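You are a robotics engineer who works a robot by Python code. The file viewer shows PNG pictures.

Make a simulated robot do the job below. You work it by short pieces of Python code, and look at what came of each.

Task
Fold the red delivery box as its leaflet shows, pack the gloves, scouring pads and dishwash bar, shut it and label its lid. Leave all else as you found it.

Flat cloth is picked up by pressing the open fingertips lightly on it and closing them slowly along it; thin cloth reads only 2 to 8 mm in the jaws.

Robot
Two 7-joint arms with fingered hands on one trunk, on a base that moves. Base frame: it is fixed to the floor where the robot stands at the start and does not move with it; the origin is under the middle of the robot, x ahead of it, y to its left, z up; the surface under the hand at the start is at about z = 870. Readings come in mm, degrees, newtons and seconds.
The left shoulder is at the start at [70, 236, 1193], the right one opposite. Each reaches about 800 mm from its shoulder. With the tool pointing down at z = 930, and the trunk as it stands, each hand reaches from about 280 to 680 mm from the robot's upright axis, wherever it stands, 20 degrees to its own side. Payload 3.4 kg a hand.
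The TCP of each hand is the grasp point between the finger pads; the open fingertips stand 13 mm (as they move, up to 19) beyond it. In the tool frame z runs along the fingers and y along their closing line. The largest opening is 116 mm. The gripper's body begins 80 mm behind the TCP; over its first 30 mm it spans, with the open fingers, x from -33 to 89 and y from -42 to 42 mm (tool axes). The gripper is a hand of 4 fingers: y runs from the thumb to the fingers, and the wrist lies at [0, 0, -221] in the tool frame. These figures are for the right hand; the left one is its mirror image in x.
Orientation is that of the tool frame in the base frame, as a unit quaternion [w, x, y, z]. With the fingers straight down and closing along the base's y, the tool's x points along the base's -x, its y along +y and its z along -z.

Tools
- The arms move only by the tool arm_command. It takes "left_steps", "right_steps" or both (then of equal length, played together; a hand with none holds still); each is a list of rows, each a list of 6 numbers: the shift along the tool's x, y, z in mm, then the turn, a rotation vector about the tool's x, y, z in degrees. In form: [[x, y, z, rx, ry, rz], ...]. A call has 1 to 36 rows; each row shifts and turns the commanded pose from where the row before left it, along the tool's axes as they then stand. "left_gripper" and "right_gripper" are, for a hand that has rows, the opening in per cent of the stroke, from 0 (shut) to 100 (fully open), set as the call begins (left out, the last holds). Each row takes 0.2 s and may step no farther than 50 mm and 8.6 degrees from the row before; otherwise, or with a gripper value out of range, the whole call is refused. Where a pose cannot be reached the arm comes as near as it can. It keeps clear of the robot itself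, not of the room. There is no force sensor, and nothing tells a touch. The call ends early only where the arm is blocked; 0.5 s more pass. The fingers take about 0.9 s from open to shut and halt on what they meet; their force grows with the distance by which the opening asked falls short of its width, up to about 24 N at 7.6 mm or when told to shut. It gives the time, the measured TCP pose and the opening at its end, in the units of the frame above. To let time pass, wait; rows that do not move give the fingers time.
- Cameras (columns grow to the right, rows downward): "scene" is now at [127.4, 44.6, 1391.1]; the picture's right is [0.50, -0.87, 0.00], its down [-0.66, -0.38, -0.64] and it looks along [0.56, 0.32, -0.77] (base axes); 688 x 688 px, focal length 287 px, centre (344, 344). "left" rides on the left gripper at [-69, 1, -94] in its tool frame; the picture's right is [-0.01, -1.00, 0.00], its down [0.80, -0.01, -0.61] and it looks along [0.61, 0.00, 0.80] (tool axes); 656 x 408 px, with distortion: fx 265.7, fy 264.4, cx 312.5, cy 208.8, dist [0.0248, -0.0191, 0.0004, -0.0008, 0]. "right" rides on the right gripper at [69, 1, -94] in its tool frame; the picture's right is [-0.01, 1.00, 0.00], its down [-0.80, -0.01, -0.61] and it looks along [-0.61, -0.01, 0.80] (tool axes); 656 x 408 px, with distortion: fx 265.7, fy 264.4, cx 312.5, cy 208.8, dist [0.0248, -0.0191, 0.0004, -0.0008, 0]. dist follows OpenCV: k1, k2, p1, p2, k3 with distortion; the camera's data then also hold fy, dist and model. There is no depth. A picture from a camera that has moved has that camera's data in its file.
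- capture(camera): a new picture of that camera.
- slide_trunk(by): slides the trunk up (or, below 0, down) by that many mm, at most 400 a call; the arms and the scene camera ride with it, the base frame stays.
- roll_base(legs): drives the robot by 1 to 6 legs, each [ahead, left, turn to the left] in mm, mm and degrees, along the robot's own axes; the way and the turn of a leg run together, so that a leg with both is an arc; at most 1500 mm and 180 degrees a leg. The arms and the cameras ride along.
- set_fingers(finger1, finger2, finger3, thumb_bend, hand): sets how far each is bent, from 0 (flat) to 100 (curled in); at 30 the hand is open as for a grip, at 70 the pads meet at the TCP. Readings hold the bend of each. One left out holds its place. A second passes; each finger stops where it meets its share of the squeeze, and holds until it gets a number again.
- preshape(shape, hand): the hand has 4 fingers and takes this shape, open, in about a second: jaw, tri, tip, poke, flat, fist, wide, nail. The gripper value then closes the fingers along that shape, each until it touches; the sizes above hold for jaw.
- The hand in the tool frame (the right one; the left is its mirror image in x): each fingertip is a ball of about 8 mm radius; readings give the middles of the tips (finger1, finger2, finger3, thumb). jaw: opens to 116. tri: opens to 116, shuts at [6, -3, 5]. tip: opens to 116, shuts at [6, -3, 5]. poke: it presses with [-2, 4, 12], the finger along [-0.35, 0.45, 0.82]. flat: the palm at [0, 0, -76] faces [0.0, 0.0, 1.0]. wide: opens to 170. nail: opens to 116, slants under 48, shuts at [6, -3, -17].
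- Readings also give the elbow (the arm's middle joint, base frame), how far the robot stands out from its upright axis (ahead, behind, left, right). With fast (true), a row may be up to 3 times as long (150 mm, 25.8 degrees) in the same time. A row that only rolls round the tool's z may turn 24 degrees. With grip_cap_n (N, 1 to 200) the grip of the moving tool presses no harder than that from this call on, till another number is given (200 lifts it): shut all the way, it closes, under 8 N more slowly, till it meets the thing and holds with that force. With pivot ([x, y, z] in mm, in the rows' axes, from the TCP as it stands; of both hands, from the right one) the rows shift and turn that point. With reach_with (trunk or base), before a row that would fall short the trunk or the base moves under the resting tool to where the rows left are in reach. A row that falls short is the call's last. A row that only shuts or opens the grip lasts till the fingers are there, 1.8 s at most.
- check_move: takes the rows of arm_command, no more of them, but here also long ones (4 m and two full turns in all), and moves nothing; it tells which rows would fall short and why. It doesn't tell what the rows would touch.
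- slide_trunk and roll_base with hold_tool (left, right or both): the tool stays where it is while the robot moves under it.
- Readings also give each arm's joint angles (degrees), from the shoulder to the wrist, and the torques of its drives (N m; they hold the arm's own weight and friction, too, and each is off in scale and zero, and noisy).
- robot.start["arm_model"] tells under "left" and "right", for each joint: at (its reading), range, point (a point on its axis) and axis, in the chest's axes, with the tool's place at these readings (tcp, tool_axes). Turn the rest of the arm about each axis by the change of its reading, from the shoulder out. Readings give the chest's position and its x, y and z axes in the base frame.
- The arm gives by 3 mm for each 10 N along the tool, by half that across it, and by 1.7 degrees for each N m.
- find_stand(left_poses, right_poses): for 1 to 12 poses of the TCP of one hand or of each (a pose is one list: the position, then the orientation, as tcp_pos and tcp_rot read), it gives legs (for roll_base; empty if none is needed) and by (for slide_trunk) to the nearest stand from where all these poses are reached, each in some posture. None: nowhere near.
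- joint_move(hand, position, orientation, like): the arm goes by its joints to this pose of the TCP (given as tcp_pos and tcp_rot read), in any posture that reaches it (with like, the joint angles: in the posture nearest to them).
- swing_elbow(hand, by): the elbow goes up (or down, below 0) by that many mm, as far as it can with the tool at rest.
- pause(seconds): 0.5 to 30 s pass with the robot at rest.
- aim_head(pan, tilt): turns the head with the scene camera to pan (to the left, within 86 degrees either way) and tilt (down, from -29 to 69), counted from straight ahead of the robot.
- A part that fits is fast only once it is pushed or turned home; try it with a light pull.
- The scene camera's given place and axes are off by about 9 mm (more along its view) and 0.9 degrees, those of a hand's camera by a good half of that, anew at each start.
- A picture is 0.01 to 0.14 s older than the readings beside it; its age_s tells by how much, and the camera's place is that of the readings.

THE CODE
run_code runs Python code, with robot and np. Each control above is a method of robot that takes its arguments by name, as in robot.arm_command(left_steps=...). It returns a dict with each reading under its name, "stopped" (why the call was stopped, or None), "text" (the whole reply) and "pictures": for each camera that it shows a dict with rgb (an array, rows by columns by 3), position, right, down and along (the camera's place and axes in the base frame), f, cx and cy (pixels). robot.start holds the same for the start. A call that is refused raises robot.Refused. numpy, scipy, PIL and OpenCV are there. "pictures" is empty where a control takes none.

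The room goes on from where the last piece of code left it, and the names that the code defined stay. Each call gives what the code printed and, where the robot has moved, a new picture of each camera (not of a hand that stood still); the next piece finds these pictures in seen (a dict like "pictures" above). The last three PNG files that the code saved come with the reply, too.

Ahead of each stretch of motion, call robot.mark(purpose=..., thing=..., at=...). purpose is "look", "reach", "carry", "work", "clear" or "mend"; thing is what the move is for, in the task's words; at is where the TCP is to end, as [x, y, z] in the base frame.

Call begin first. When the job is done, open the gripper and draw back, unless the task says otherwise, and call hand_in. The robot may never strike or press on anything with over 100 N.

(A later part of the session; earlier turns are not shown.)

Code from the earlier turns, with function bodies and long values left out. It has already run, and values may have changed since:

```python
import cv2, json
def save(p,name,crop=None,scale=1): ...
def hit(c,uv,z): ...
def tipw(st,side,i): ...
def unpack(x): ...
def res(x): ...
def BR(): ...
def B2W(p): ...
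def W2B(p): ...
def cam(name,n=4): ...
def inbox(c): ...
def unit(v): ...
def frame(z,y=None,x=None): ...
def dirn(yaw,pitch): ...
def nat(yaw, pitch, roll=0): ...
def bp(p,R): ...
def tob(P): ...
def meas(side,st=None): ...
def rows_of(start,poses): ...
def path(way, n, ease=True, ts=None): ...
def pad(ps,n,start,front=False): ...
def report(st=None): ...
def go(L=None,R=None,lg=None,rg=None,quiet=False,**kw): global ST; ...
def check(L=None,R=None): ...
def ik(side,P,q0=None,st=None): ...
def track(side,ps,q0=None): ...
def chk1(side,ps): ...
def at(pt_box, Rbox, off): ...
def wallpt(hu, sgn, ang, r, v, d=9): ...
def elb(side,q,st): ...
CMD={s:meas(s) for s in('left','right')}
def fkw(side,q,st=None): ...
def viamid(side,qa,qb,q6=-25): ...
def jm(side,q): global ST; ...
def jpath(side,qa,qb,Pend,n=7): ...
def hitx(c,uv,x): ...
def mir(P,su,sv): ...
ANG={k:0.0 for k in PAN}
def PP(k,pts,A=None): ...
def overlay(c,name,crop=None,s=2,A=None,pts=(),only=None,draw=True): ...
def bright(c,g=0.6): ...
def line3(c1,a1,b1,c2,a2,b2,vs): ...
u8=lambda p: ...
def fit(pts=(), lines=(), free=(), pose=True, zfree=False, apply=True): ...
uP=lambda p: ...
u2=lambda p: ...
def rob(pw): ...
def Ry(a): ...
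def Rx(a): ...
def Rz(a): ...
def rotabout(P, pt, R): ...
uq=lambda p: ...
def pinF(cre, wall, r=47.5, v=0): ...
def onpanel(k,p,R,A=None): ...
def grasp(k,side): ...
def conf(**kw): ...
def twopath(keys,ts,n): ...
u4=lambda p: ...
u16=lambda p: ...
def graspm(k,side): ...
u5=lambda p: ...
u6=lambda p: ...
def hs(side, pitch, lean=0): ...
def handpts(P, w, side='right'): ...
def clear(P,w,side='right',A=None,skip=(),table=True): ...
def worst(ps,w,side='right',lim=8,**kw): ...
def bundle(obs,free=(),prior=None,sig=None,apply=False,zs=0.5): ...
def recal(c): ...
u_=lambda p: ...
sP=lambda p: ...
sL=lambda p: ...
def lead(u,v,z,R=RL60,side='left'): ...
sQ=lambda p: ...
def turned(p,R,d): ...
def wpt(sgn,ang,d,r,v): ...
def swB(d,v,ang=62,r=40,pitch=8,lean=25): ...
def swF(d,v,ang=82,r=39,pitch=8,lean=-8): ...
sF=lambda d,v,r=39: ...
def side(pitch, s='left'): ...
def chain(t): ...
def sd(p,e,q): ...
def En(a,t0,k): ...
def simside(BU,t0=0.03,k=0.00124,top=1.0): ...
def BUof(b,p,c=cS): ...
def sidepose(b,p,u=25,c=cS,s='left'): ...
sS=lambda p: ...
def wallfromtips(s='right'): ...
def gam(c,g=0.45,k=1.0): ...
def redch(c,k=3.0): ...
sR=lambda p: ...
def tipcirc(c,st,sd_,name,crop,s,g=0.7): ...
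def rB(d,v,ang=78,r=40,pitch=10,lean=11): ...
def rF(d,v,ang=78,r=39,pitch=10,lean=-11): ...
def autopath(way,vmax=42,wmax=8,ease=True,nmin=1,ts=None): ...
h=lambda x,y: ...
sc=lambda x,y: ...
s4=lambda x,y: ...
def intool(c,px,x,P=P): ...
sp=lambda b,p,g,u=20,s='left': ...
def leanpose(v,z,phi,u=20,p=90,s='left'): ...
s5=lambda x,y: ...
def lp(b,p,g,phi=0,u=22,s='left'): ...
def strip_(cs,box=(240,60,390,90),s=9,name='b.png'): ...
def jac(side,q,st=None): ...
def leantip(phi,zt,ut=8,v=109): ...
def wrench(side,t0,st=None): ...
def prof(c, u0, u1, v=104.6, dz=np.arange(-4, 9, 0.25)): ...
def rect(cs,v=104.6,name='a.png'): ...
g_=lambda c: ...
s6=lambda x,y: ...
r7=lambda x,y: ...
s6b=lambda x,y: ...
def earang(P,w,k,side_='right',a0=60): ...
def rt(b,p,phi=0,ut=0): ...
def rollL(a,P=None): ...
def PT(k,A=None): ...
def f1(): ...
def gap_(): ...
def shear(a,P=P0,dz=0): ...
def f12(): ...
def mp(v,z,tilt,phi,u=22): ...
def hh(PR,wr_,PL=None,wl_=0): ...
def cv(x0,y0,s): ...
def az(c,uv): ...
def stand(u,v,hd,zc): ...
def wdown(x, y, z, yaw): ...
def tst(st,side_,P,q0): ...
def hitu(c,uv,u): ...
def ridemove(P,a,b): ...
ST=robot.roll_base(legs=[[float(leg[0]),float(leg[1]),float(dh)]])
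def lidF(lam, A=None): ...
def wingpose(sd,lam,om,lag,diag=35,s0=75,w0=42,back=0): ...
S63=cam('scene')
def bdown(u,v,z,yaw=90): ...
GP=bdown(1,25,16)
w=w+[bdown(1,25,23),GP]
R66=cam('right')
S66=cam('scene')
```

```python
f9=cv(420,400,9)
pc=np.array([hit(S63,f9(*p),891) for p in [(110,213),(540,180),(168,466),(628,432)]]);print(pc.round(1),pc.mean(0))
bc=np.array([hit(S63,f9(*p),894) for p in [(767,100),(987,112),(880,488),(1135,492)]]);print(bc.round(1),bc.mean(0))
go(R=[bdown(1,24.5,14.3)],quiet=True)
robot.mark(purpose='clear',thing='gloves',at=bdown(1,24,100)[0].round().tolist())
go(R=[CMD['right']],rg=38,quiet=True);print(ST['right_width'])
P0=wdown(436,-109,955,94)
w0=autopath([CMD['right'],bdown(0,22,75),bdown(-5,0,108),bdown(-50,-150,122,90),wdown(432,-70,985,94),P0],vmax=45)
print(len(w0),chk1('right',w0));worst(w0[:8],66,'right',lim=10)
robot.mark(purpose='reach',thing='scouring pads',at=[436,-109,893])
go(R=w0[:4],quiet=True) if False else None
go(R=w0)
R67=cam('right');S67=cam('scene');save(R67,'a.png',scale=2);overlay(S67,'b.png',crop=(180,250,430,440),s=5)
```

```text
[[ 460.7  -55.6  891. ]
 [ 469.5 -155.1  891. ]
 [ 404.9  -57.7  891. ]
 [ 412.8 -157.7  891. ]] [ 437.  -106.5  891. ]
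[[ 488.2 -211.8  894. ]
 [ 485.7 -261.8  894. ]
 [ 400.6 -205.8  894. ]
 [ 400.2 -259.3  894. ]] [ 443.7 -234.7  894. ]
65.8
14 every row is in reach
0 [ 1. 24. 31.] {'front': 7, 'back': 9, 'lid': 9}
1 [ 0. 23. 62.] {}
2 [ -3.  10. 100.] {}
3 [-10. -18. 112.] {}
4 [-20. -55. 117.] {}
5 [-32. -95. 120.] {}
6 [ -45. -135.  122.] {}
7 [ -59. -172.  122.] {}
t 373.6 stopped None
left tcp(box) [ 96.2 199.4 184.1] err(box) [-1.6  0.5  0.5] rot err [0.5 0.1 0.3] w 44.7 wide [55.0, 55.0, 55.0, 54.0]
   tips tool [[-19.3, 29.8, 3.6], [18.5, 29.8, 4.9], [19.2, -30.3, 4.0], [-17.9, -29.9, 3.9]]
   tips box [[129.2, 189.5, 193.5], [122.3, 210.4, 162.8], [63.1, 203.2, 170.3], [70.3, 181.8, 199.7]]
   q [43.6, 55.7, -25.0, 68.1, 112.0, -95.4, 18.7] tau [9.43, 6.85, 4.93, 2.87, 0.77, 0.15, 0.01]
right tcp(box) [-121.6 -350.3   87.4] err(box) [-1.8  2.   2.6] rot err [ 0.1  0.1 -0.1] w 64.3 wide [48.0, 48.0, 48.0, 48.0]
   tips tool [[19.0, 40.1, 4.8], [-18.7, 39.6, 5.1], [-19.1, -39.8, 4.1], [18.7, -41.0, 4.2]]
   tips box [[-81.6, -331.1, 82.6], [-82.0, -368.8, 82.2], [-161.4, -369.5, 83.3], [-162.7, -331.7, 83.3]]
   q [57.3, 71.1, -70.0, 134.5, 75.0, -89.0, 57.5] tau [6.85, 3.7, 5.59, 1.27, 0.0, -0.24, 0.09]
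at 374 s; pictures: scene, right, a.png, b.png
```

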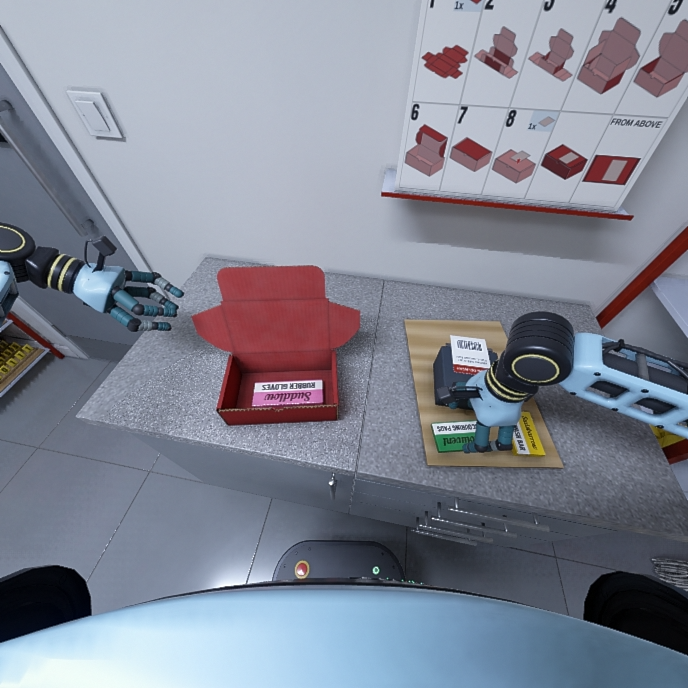

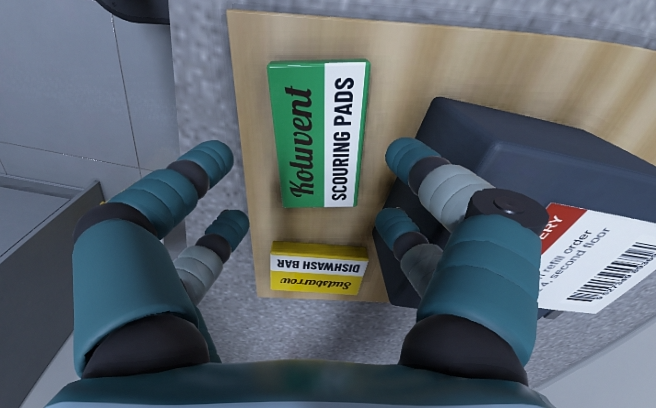

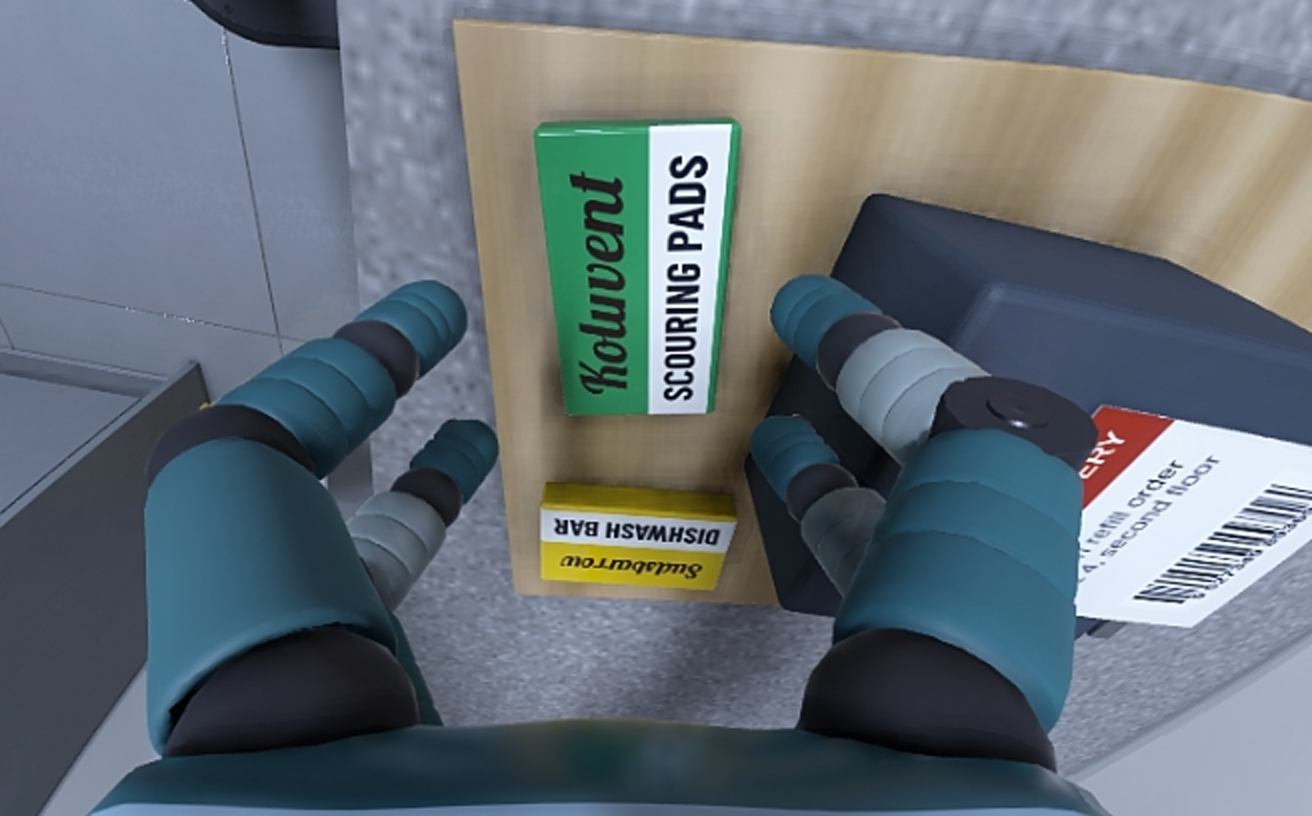

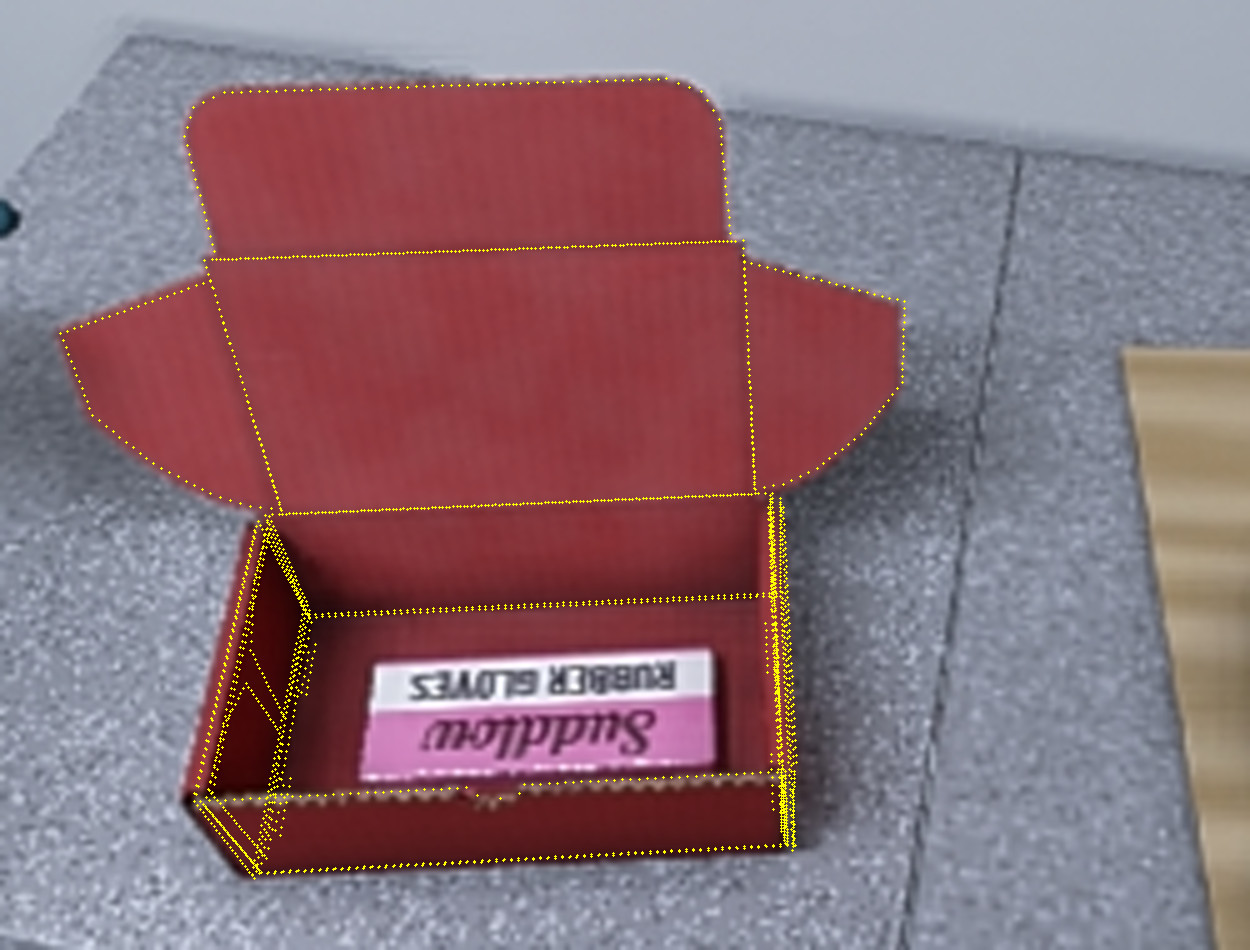

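```python
pc=np.array([hit(R67,h(*p),890) for p in [(536,133),(741,126),(565,415),(714,413)]]);print(pc.round(1),pc.mean(0))
bc2=np.array([hit(R67,h(*p),895) for p in [(540,505),(738,517),(542,580),(714,590)]]);print(bc2.round(1),bc2.mean(0),hit(R67,h(546,482),878).round(1))
print('disp',hit(R67,h(990,285),949).round(1),hit(R67,h(868,196),878).round(1),hit(R67,h(745,468),878).round(1),'label',hit(R67,h(1102,405),950).round(1),hit(R67,h(1196,627),950).round(1))
d=pc[2]-pc[0]+pc[3]-pc[1];yaw=np.degrees(np.arctan2(-d[1],-d[0]));print(yaw)
c=pc.mean(0)-d/np.linalg.norm(d)*9
P1_=wdown(c[0]+1,c[1]-1.5,892.5,yaw);print(P1_[0])
w=autopath([CMD['right'],P1_],vmax=22)
t0R=np.array(ST['right_joint torques'])
robot.mark(purpose='reach',thing='scouring pads',at=P1_[0].round().tolist())
go(R=w,rg=41,quiet=True);print(meas('right')[0],meas('right')[0]-P1_[0],ST['right_width']);wrench('right',t0R)
R68=cam('right');save(R68,'a.png',scale=2)
```

```text
[[ 408.3  -66.5  890. ]
 [ 464.   -62.   890. ]
 [ 414.1 -163.4  890. ]
 [ 471.3 -159.3  890. ]] [ 439.4 -112.8  890. ]
[[ 402.9 -208.9  895. ]
 [ 488.9 -211.6  895. ]
 [ 401.4 -261.9  895. ]
 [ 486.3 -265.   895. ]] [ 444.9 -236.8  895. ] [ 403.2 -211.7  878. ]
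disp [509.1 -80.2 949. ] [509.4 -81.1 878. ] [ 492.4 -198.   878. ] label [ 548.6 -107.9  950. ] [ 637.5 -198.4  950. ]
93.83268140356228
[ 439.8 -105.3  892.5]
[ 437.6 -101.4  893.3] [-2.2  3.9  0.8] 68.0
F [ 0.1 -1.  -0.7] M [ 73. 277. -70.]
at 376 s; pictures: scene, right, a.png
```

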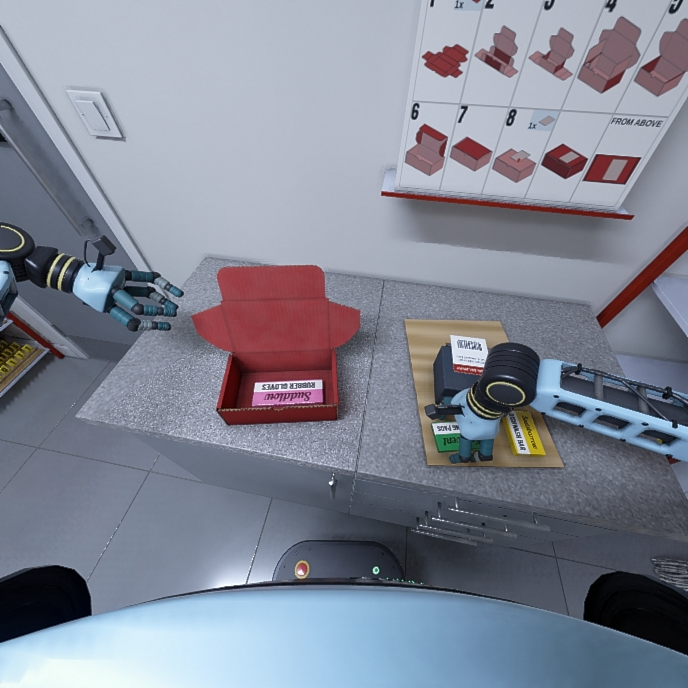

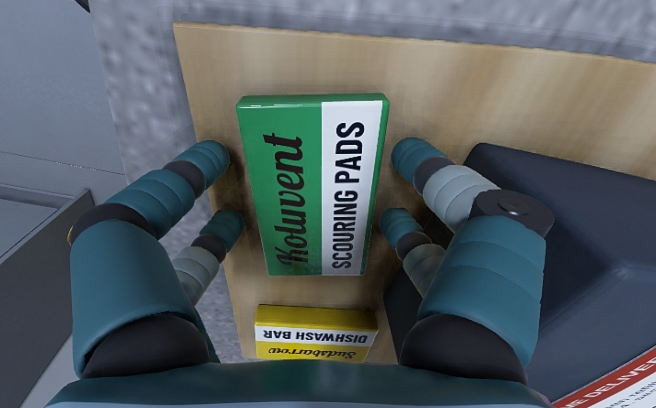

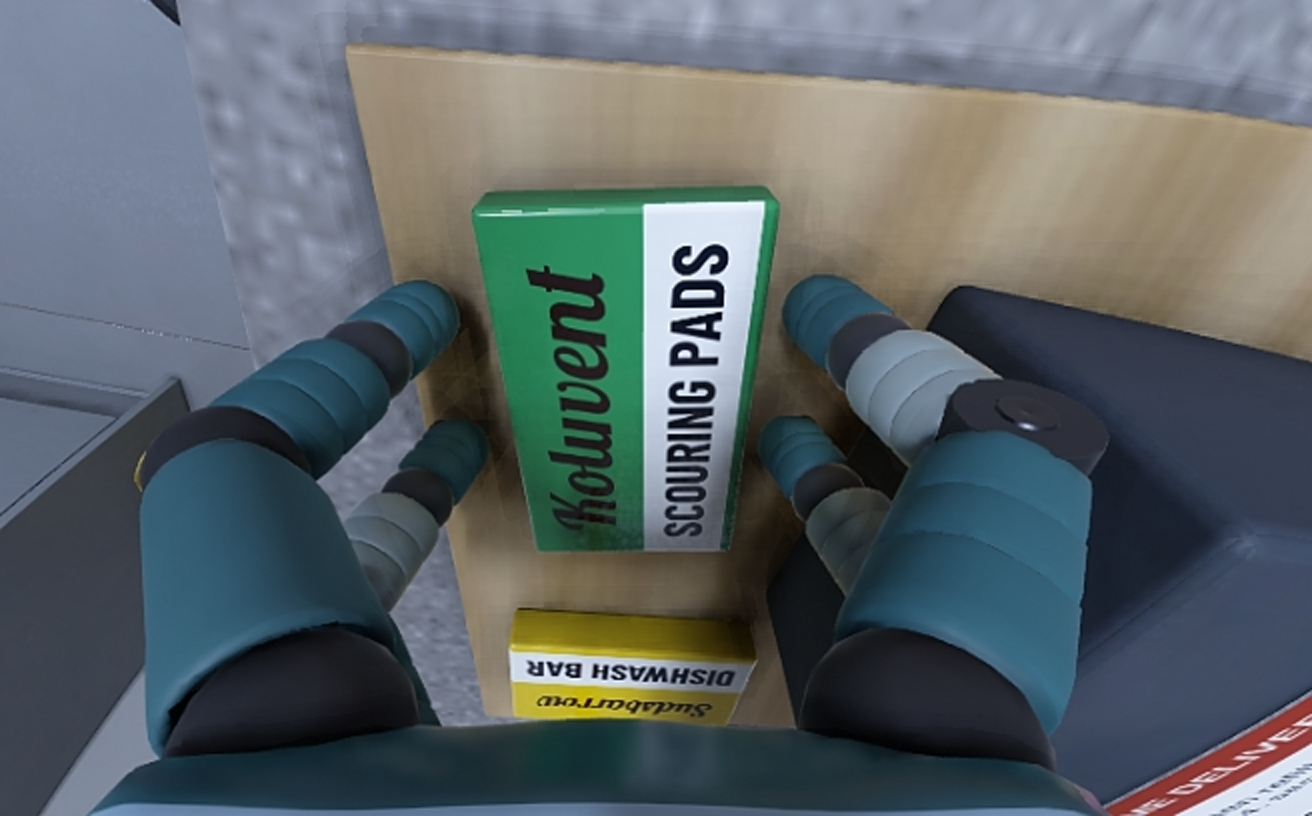

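```python
P2_=wdown(440,-105.5,891,94.3)
go(R=[P2_],quiet=True)
go(R=[P2_],rg=0,grip_cap_n=14,quiet=True);zg=meas('right')[0][2];print(meas('right')[0],ST['right_width'])
PP_=bdown(1,1,12+(zg-878)+0.3)
w=autopath([CMD['right'],wdown(435,-98,950,94),bdown(-85,-270,118),bdown(-15,-90,122),bdown(1,-3,100),bdown(1,1,48)],vmax=45)+[bdown(1,1,35),PP_]
print(len(w),chk1('right',w),tob(PP_)[0])
if 45<ST['right_width']<62:
    robot.mark(purpose='carry',thing='scouring pads',at=PP_[0].round().tolist())
    go(R=w)
R69=cam('right');S69=cam('scene');overlay(R69,'a.png',s=2);overlay(S69,'b.png',crop=(180,250,430,440),s=5)
```

```text
[ 437.2 -102.4  893.1] 50.6
17 every row is in reach [ 1.   1.  27.4]
t 381.3 stopped None
left tcp(box) [ 94.8 200.4 184.5] err(box) [-3.   1.5  0.9] rot err [0.3 0.1 0.3] w 44.7 wide [55.0, 55.0, 55.0, 54.0]
   tips tool [[-19.3, 29.8, 3.6], [18.5, 29.8, 4.9], [19.2, -30.3, 4.0], [-17.9, -29.9, 3.9]]
   tips box [[127.7, 190.5, 194.0], [120.9, 211.3, 163.2], [61.7, 204.2, 170.7], [68.8, 182.8, 200.2]]
   q [43.4, 55.8, -24.9, 68.5, 112.0, -95.2, 18.9] tau [10.17, 6.16, 4.93, 2.31, 0.7, 0.06, -0.03]
right tcp(box) [-0.2  3.1 30.2] err(box) [-1.2  2.1  2.8] rot err [ 0.   0.  -0.2] w 50.3 wide [51.0, 52.0, 53.0, 53.0]
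   tips tool [[18.9, 35.4, 5.5], [-19.3, 34.0, 5.3], [-18.5, -33.0, 3.8], [19.4, -31.4, 3.5]]
   tips box [[35.3, 21.8, 24.7], [33.7, -16.4, 24.9], [-33.3, -15.3, 26.4], [-31.5, 22.6, 26.7]]
   q [67.2, -12.3, -83.9, 59.1, 65.2, -87.5, 67.0] tau [10.39, -1.85, 4.4, 1.46, 0.17, -0.2, 0.03]
at 381 s; pictures: scene, right, a.png, b.png
```

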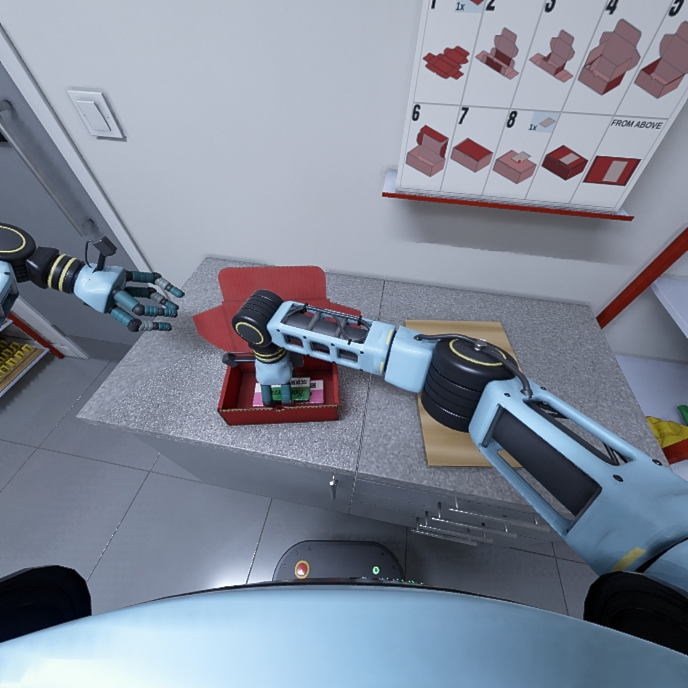

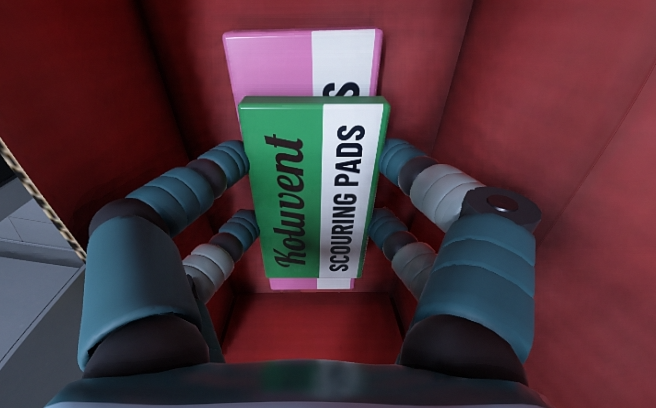

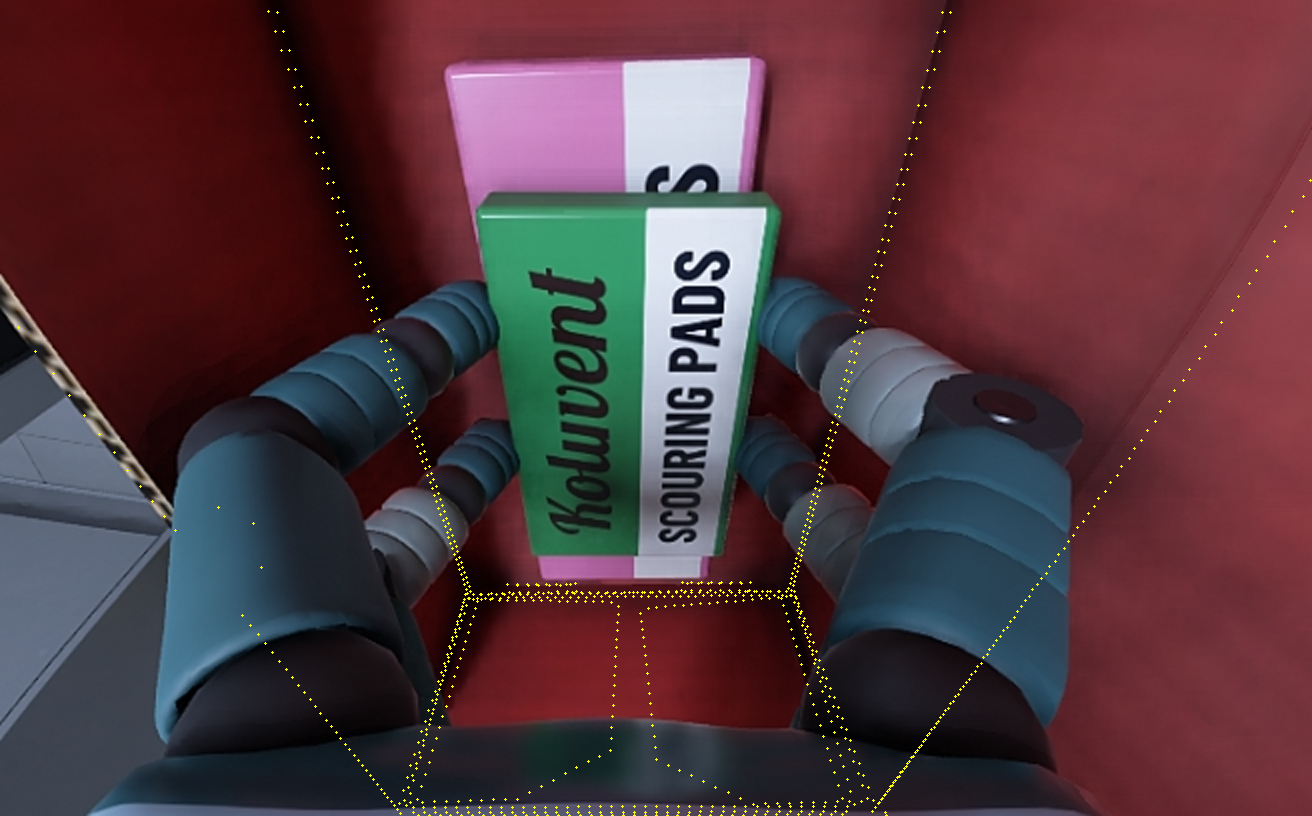

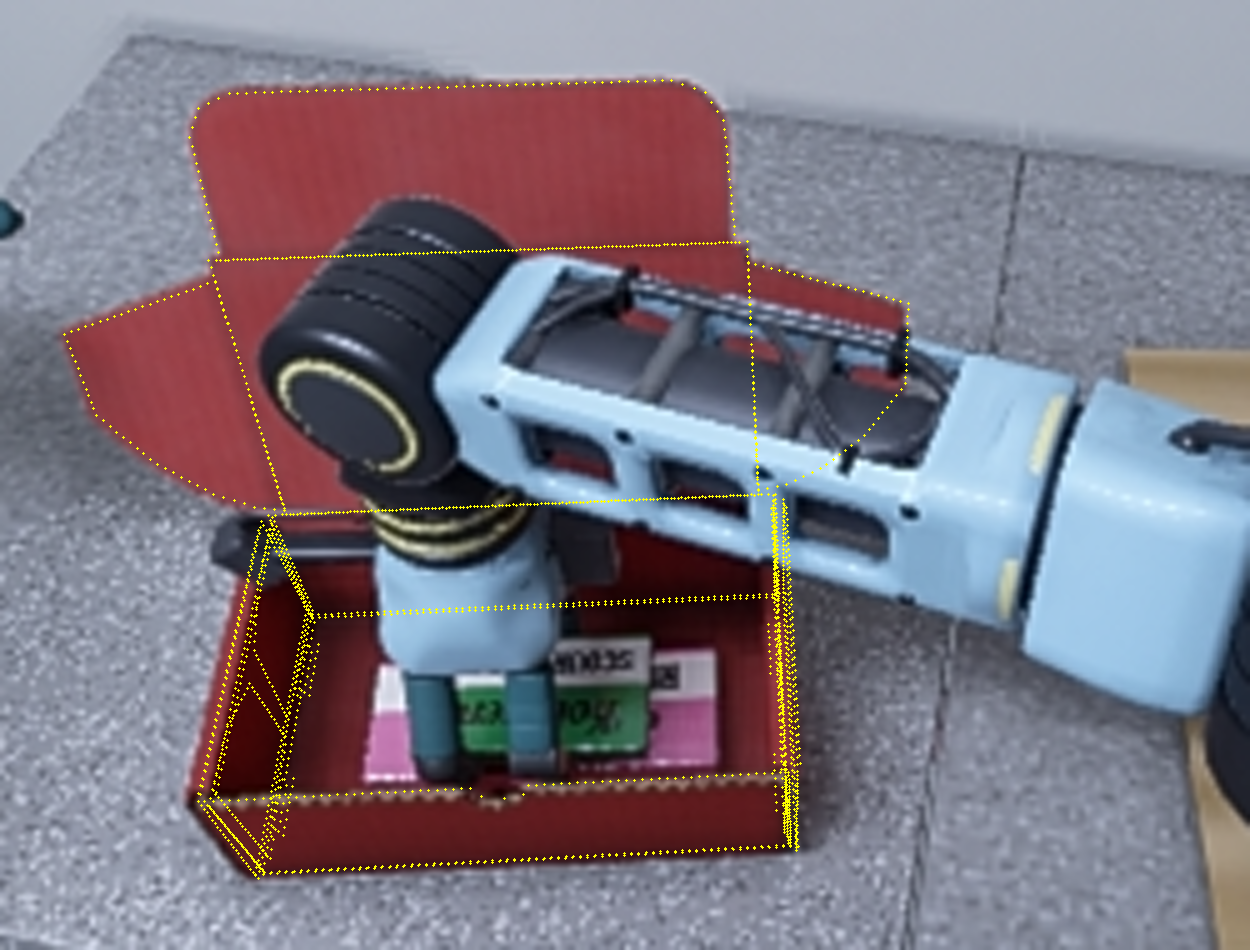

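```python
robot.mark(purpose='clear',thing='scouring pads',at=bdown(1,0,100)[0].round().tolist())
go(R=[CMD['right']],rg=38,quiet=True)
B0=wdown(444,-238.5,945,178.2)
w0=autopath([CMD['right'],bdown(1,0,80),bdown(-5,-25,110,92),bdown(-70,-220,130,120),wdown(435,-190,1000,166),B0],vmax=45)
print(len(w0),chk1('right',w0));worst(w0[:8],66,'right',lim=10)
DIS=np.array([[511,-77],[492,-195],[598,-209],[614,-92]],np.float32)
def disclear(P,w,sd='right'):
    C_,r_=handpts(P,w,sd);Wp=B2W(C_)
    d2=np.array([max(0,-cv2.pointPolygonTest(DIS,(float(q[0]),float(q[1])),True)) for q in Wp])
    return round(float((np.hypot(d2,np.maximum(0,Wp[:,2]-951))-r_).min()))
print([disclear(P,70) for P in w0+[wdown(444,-238.5,893,178.2)]])
robot.mark(purpose='reach',thing='dishwash bar',at=[444,-237,893])
if 'every' in chk1('right',w0): go(R=w0)
R70=cam('right');S70=cam('scene');save(R70,'a.png',scale=2);overlay(S70,'b.png',crop=(180,250,430,440),s=5)
```

```text
17 every row is in reach
0 [ 1.  1. 45.] {'front': 10}
1 [ 1.  0. 76.] {}
2 [ -4. -21. 108.] {}
3 [-13. -53. 117.] {}
4 [-25. -89. 122.] {}
5 [ -39. -128.  126.] {}
6 [ -53. -169.  129.] {}
7 [ -66. -208.  130.] {}
[295, 296, 276, 243, 205, 165, 128, 97, 76, 64, 45, 44, 46, 48, 39, 22, 19, 16]
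t 386.9 stopped None
left tcp(box) [ 96.6 198.8 184.7] err(box) [-1.2 -0.1  1.1] rot err [0.4 0.1 0.1] w 44.7 wide [55.0, 55.0, 55.0, 54.0]
   tips tool [[-19.3, 29.8, 3.6], [18.5, 29.8, 4.9], [19.2, -30.3, 4.0], [-17.9, -29.9, 3.9]]
   tips box [[129.5, 188.8, 194.1], [122.7, 209.7, 163.4], [63.5, 202.6, 170.9], [70.6, 181.2, 200.3]]
   q [43.7, 55.8, -25.0, 68.1, 112.0, -95.5, 18.8] tau [10.06, 6.33, 5.06, 2.41, 0.77, 0.09, -0.01]
right tcp(box) [-122.4 -482.3   74.1] err(box) [-2.3 -0.3 -0.7] rot err [ 0.   0.1 -0.1] w 64.7 wide [48.0, 47.0, 47.0, 48.0]
   tips tool [[19.2, 40.6, 4.8], [-19.5, 40.5, 4.8], [-17.9, -40.7, 5.2], [18.1, -41.6, 4.2]]
   tips box [[-137.6, -440.0, 69.3], [-99.1, -443.9, 69.3], [-108.6, -524.5, 68.9], [-144.5, -521.9, 69.9]]
   q [56.8, 91.7, -72.4, 125.8, 81.6, -76.9, -53.1] tau [5.15, 5.76, 6.04, 0.6, 0.1, -0.12, 0.07]
at 387 s; pictures: scene, right, a.png, b.png
```

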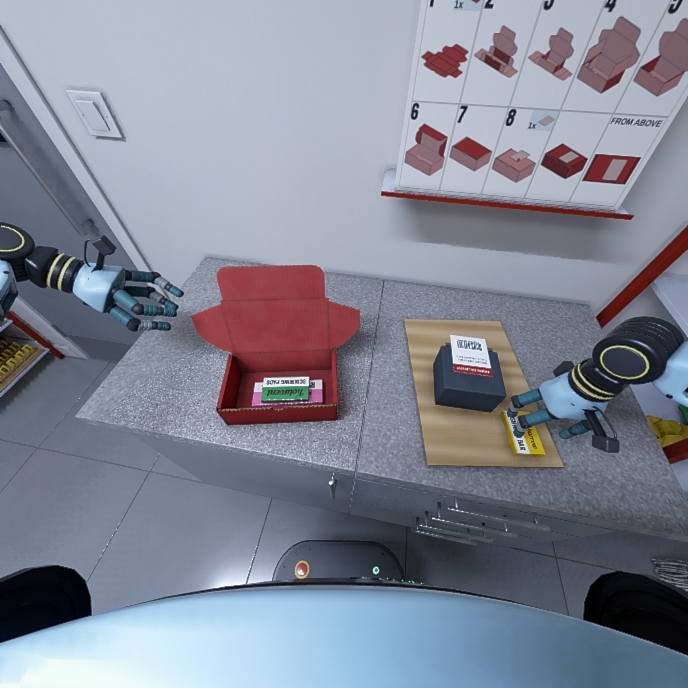

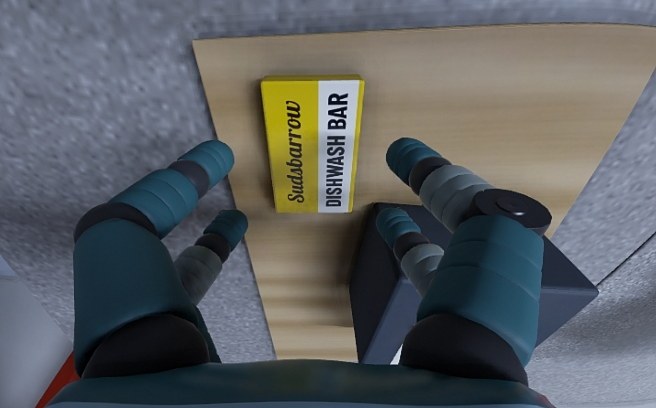

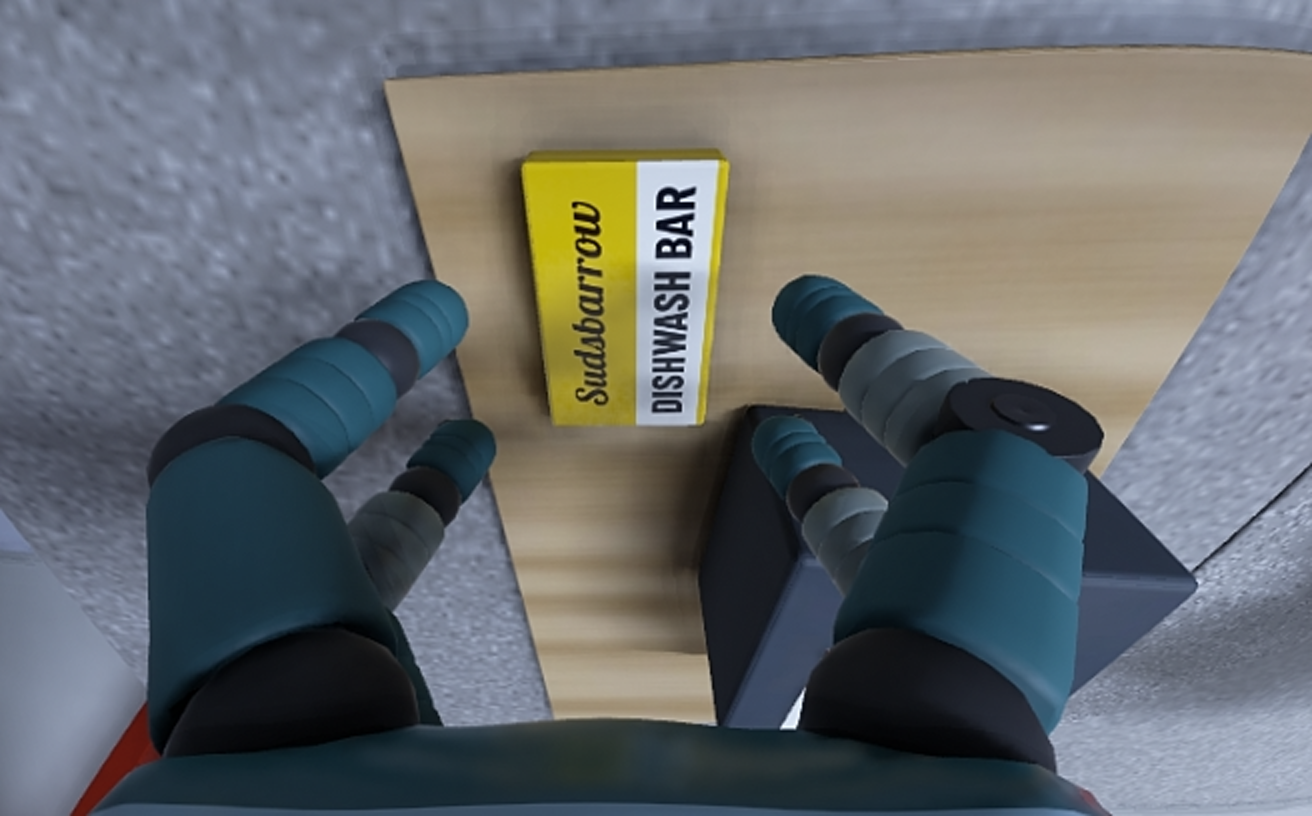

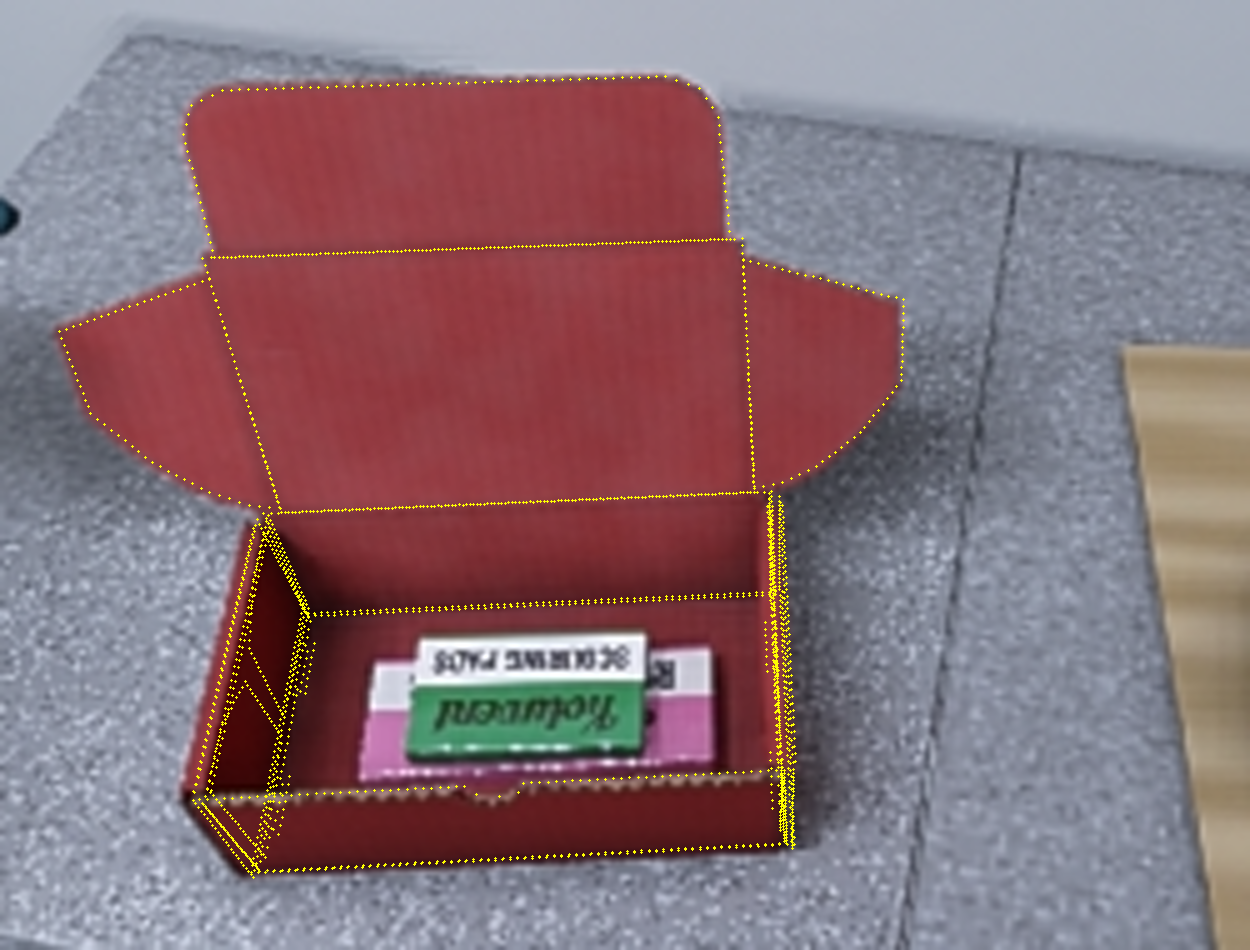

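```python
bc=np.array([hit(R70,h(*p),896) for p in [(523,163),(729,161),(551,425),(705,424)]]);print(bc.round(1),bc.mean(0))
d=bc[2]-bc[0]+bc[3]-bc[1];yaw=np.degrees(np.arctan2(-d[1],-d[0]))%360;print(yaw)
c=bc.mean(0);B1=wdown(c[0]-3,c[1]-0.5,894.5,yaw)
go(R=autopath([CMD['right'],B1],vmax=20),quiet=True);print(meas('right')[0]-B1[0])
go(R=[B1],rg=0,grip_cap_n=20,quiet=True);zg=meas('right')[0][2];print(meas('right')[0],ST['right_width'])
BP=bdown(1,-4,25+(zg-878))
w=autopath([CMD['right'],wdown(438,-232,965,176),wdown(425,-165,1010,155),bdown(-65,-200,140,112),bdown(-8,-50,125,92),bdown(1,-5,102),bdown(1,-4,62)],vmax=45)+[bdown(1,-4,50),BP]
print(len(w),chk1('right',w),tob(BP)[0],[disclear(P,54) for P in w[:10]])
if 45<ST['right_width']<58 and 'every' in chk1('right',w):
    robot.mark(purpose='carry',thing='dishwash bar',at=BP[0].round().tolist())
    go(R=w)
R71=cam('right');S71=cam('scene');overlay(R71,'a.png',s=2);overlay(S71,'b.png',crop=(180,250,430,440),s=5)
```

```text
[[ 403.1 -261.5  896. ]
 [ 405.4 -209.4  896. ]
 [ 487.7 -266.3  896. ]
 [ 490.  -212.4  896. ]] [ 446.5 -237.4  896. ]
177.3316064515055
[-1.8  0.6 -0.8]
[ 441.9 -237.4  893.5] 48.6
20 every row is in reach [ 1.  -4.  40.5] [16, 22, 30, 46, 59, 61, 59, 56, 68, 88]
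t 394.7 stopped None
left tcp(box) [ 95.9 198.9 184.7] err(box) [-1.9 -0.1  1.1] rot err [0.3 0.  0.4] w 44.7 wide [55.0, 55.0, 55.0, 54.0]
   tips tool [[-19.3, 29.8, 3.6], [18.5, 29.8, 4.9], [19.2, -30.3, 4.0], [-17.9, -29.9, 3.9]]
   tips box [[128.8, 188.9, 194.2], [122.0, 209.8, 163.4], [62.8, 202.5, 170.8], [69.9, 181.2, 200.3]]
   q [43.6, 55.9, -24.9, 68.6, 112.1, -95.4, 19.1] tau [10.19, 5.95, 4.88, 2.48, 0.71, 0.05, -0.06]
right tcp(box) [ 1.2  1.8 44.6] err(box) [0.2 5.8 4.1] rot err [ 0.1  0.1 -0.2] w 48.7 wide [53.0, 53.0, 54.0, 53.0]
   tips tool [[19.1, 32.4, 4.1], [-19.1, 32.3, 5.0], [-19.5, -32.3, 4.9], [18.2, -31.2, 4.7]]
   tips box [[33.7, 20.7, 40.5], [33.4, -17.5, 39.5], [-31.2, -17.6, 39.7], [-29.9, 20.1, 40.0]]
   q [69.8, -10.8, -84.4, 61.6, 68.1, -88.4, 68.1] tau [9.2, -0.67, 3.68, 1.51, 0.31, -0.27, 0.02]
at 395 s; pictures: scene, right, a.png, b.png
```

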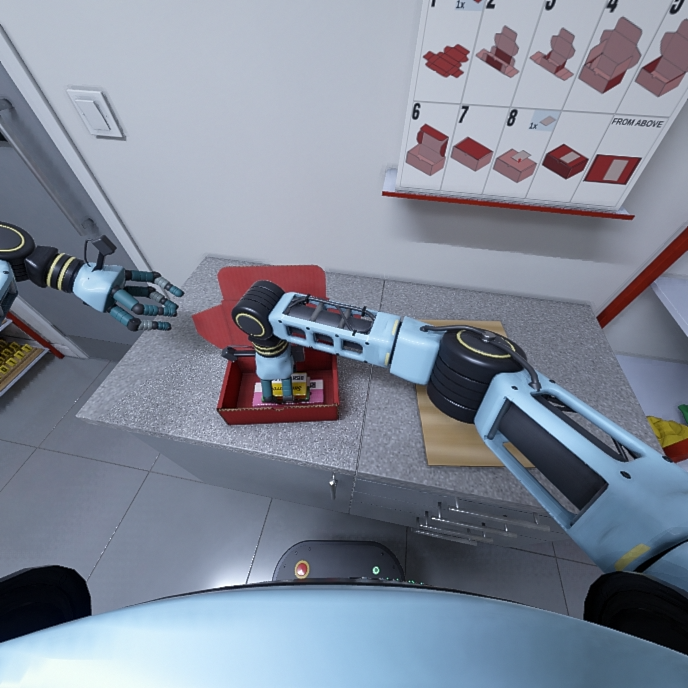

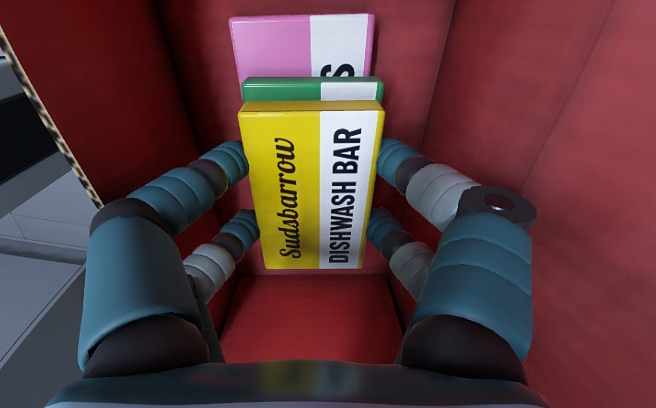

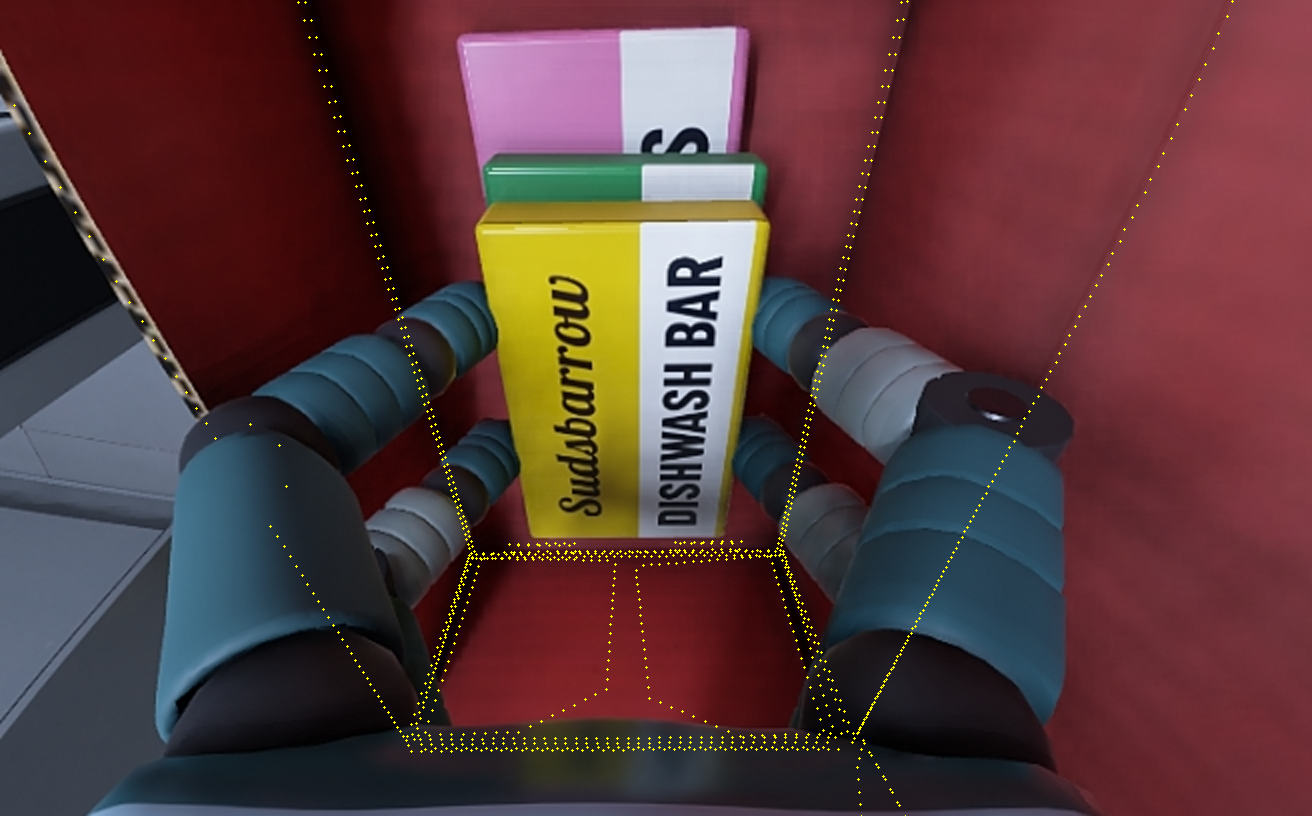

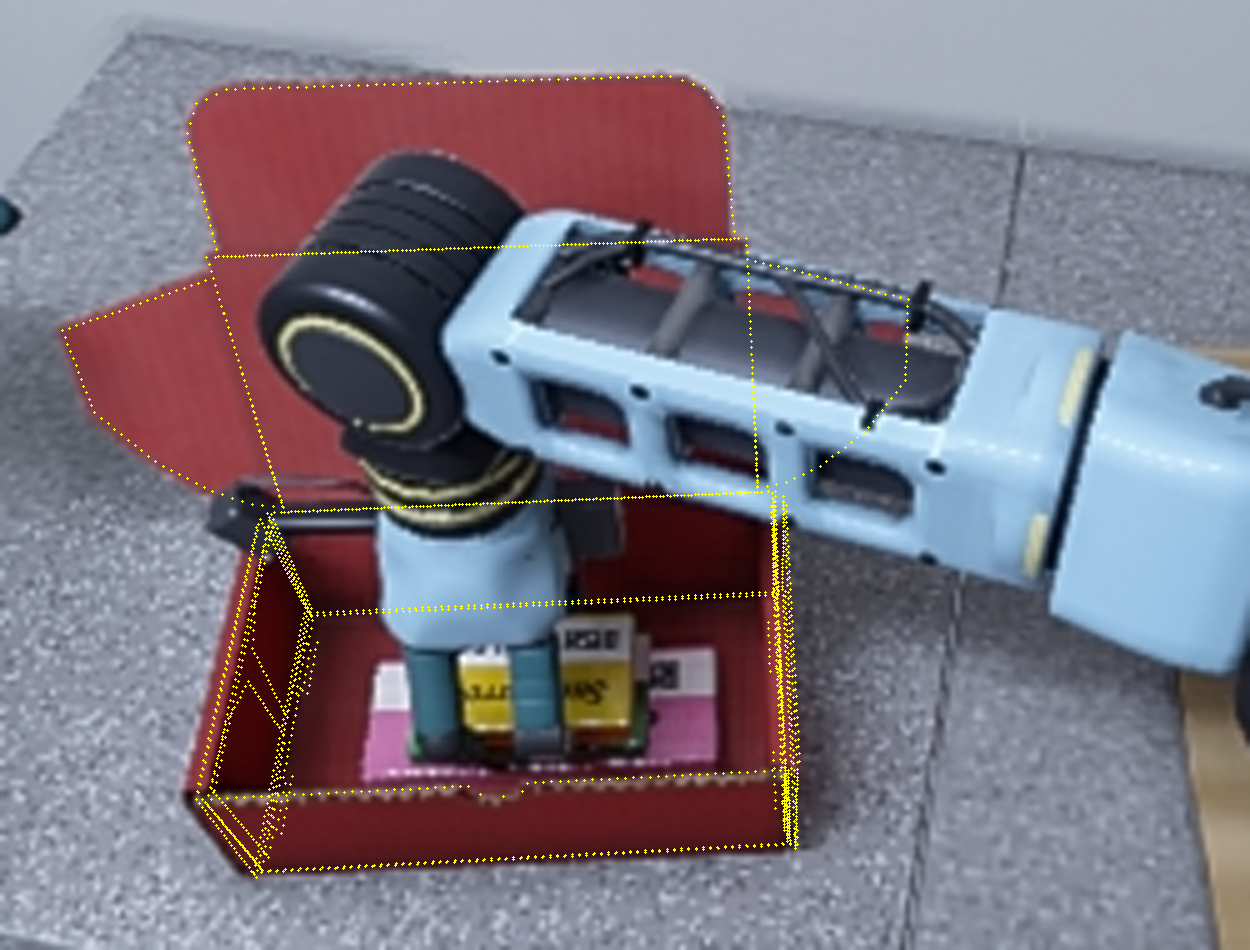

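```python
def lam_(): return 180-(ANG['back']+ANG['lid'])
def Alid(lam,**kw): return dict(ANG,lid=180-lam-ANG['back'],**kw)
def tuckpose(lam,tau,g,r=52,v=-35,back=0):
    o,s_,n_=lidF(lam);a=np.radians(tau);g=np.radians(g)
    t=s_*np.cos(a)+n_*np.sin(a);nt=n_*np.cos(a)-s_*np.sin(a);z=-(t*np.cos(g)+nt*np.sin(g))
    return at(o+s_*124.8+t*r+np.array([0,v,0])+t*back,frame(z,x=[0,1,0]),[0,0,4.5])
l0=lam_();print(l0,lidF(l0)[0],PP('tuck',(328,0,-1)))
T0=tuckpose(l0,0,22);T0b=tuckpose(l0,0,22,back=36)
w=autopath([CMD['right'],bdown(2,-6,100),bp([22,-22,215],tob(T0)[1]),bp([72,-33,288],tob(T0)[1]),T0b,T0],vmax=45)
print(len(w),chk1('right',w));worst(w,64,'right',lim=14)
taus=np.linspace(0,106,12)
wf=[tuckpose(l0+3*t/106,t,22-48*t/106) for t in taus]
print(chk1('right',w+wf[1:]));print(track('right',w+wf).round(0)[-12::3],[hh(P,10,None,45) for P in wf[::3]])
for t,P in list(zip(taus,wf))[::3]+[(106,wf[-1])]: print(round(t),tob(P)[0].round(),{k:round(x) for k,x in clear(P,2,'right',Alid(l0+3*t/106,tuck=t)).items() if x<15})
```

```text
104.4521341304121 [69.7  0.3 72.7] [117.3   1.1 257.5]
11 right hand would fall short: row 9 (row 9: joint 2 at its end (1 is at the shoulder); short by 11.0 mm and 0.0 degrees; another posture of the arm reaches the last pose; with reach_with the robot looks for a place from which the r
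0 [ 1. -4. 56.] {'front': 13, 'lid': 14}
1 [ 2. -5. 86.] {}
2 [  3.  -8. 123.] {}
3 [  9. -13. 161.] {}
4 [ 17. -19. 197.] {}
5 [ 28. -24. 233.] {}
6 [ 48. -30. 272.] {}
7 [ 75. -33. 288.] {}
8 [119. -35. 285.] {}
9 [120. -35. 268.] {}
10 [113. -35. 248.] {}
right hand would fall short: row 9 (row 9: joint 2 at its end (1 is at the shoulder); short by 11.0 mm and 0.0 degrees; another posture of the arm reaches the last pose; with reach_with the robot looks for a place from which the r
[[ 102.  -20.  -92.   29.   95.  -92.   46.    0.]
 [ 106.   -3.  -96.   70.   86.  -82.   71.    0.]
 [ 106.    1.  -98.   91.   68.  -80.   90.    0.]
 [ 101.    1. -103.  103.   46.  -85.  105.    0.]] [168, 174, 167, 160]
0 [113. -35. 248.] {'tuck': -1}
29 [ 89. -35. 248.] {'tuck': 0}
58 [ 67. -35. 235.] {'tuck': 0}
87 [ 54. -35. 213.] {'tuck': -1}
106 [ 51. -35. 195.] {'tuck': -1}
at 395 s; pictures: scene
```

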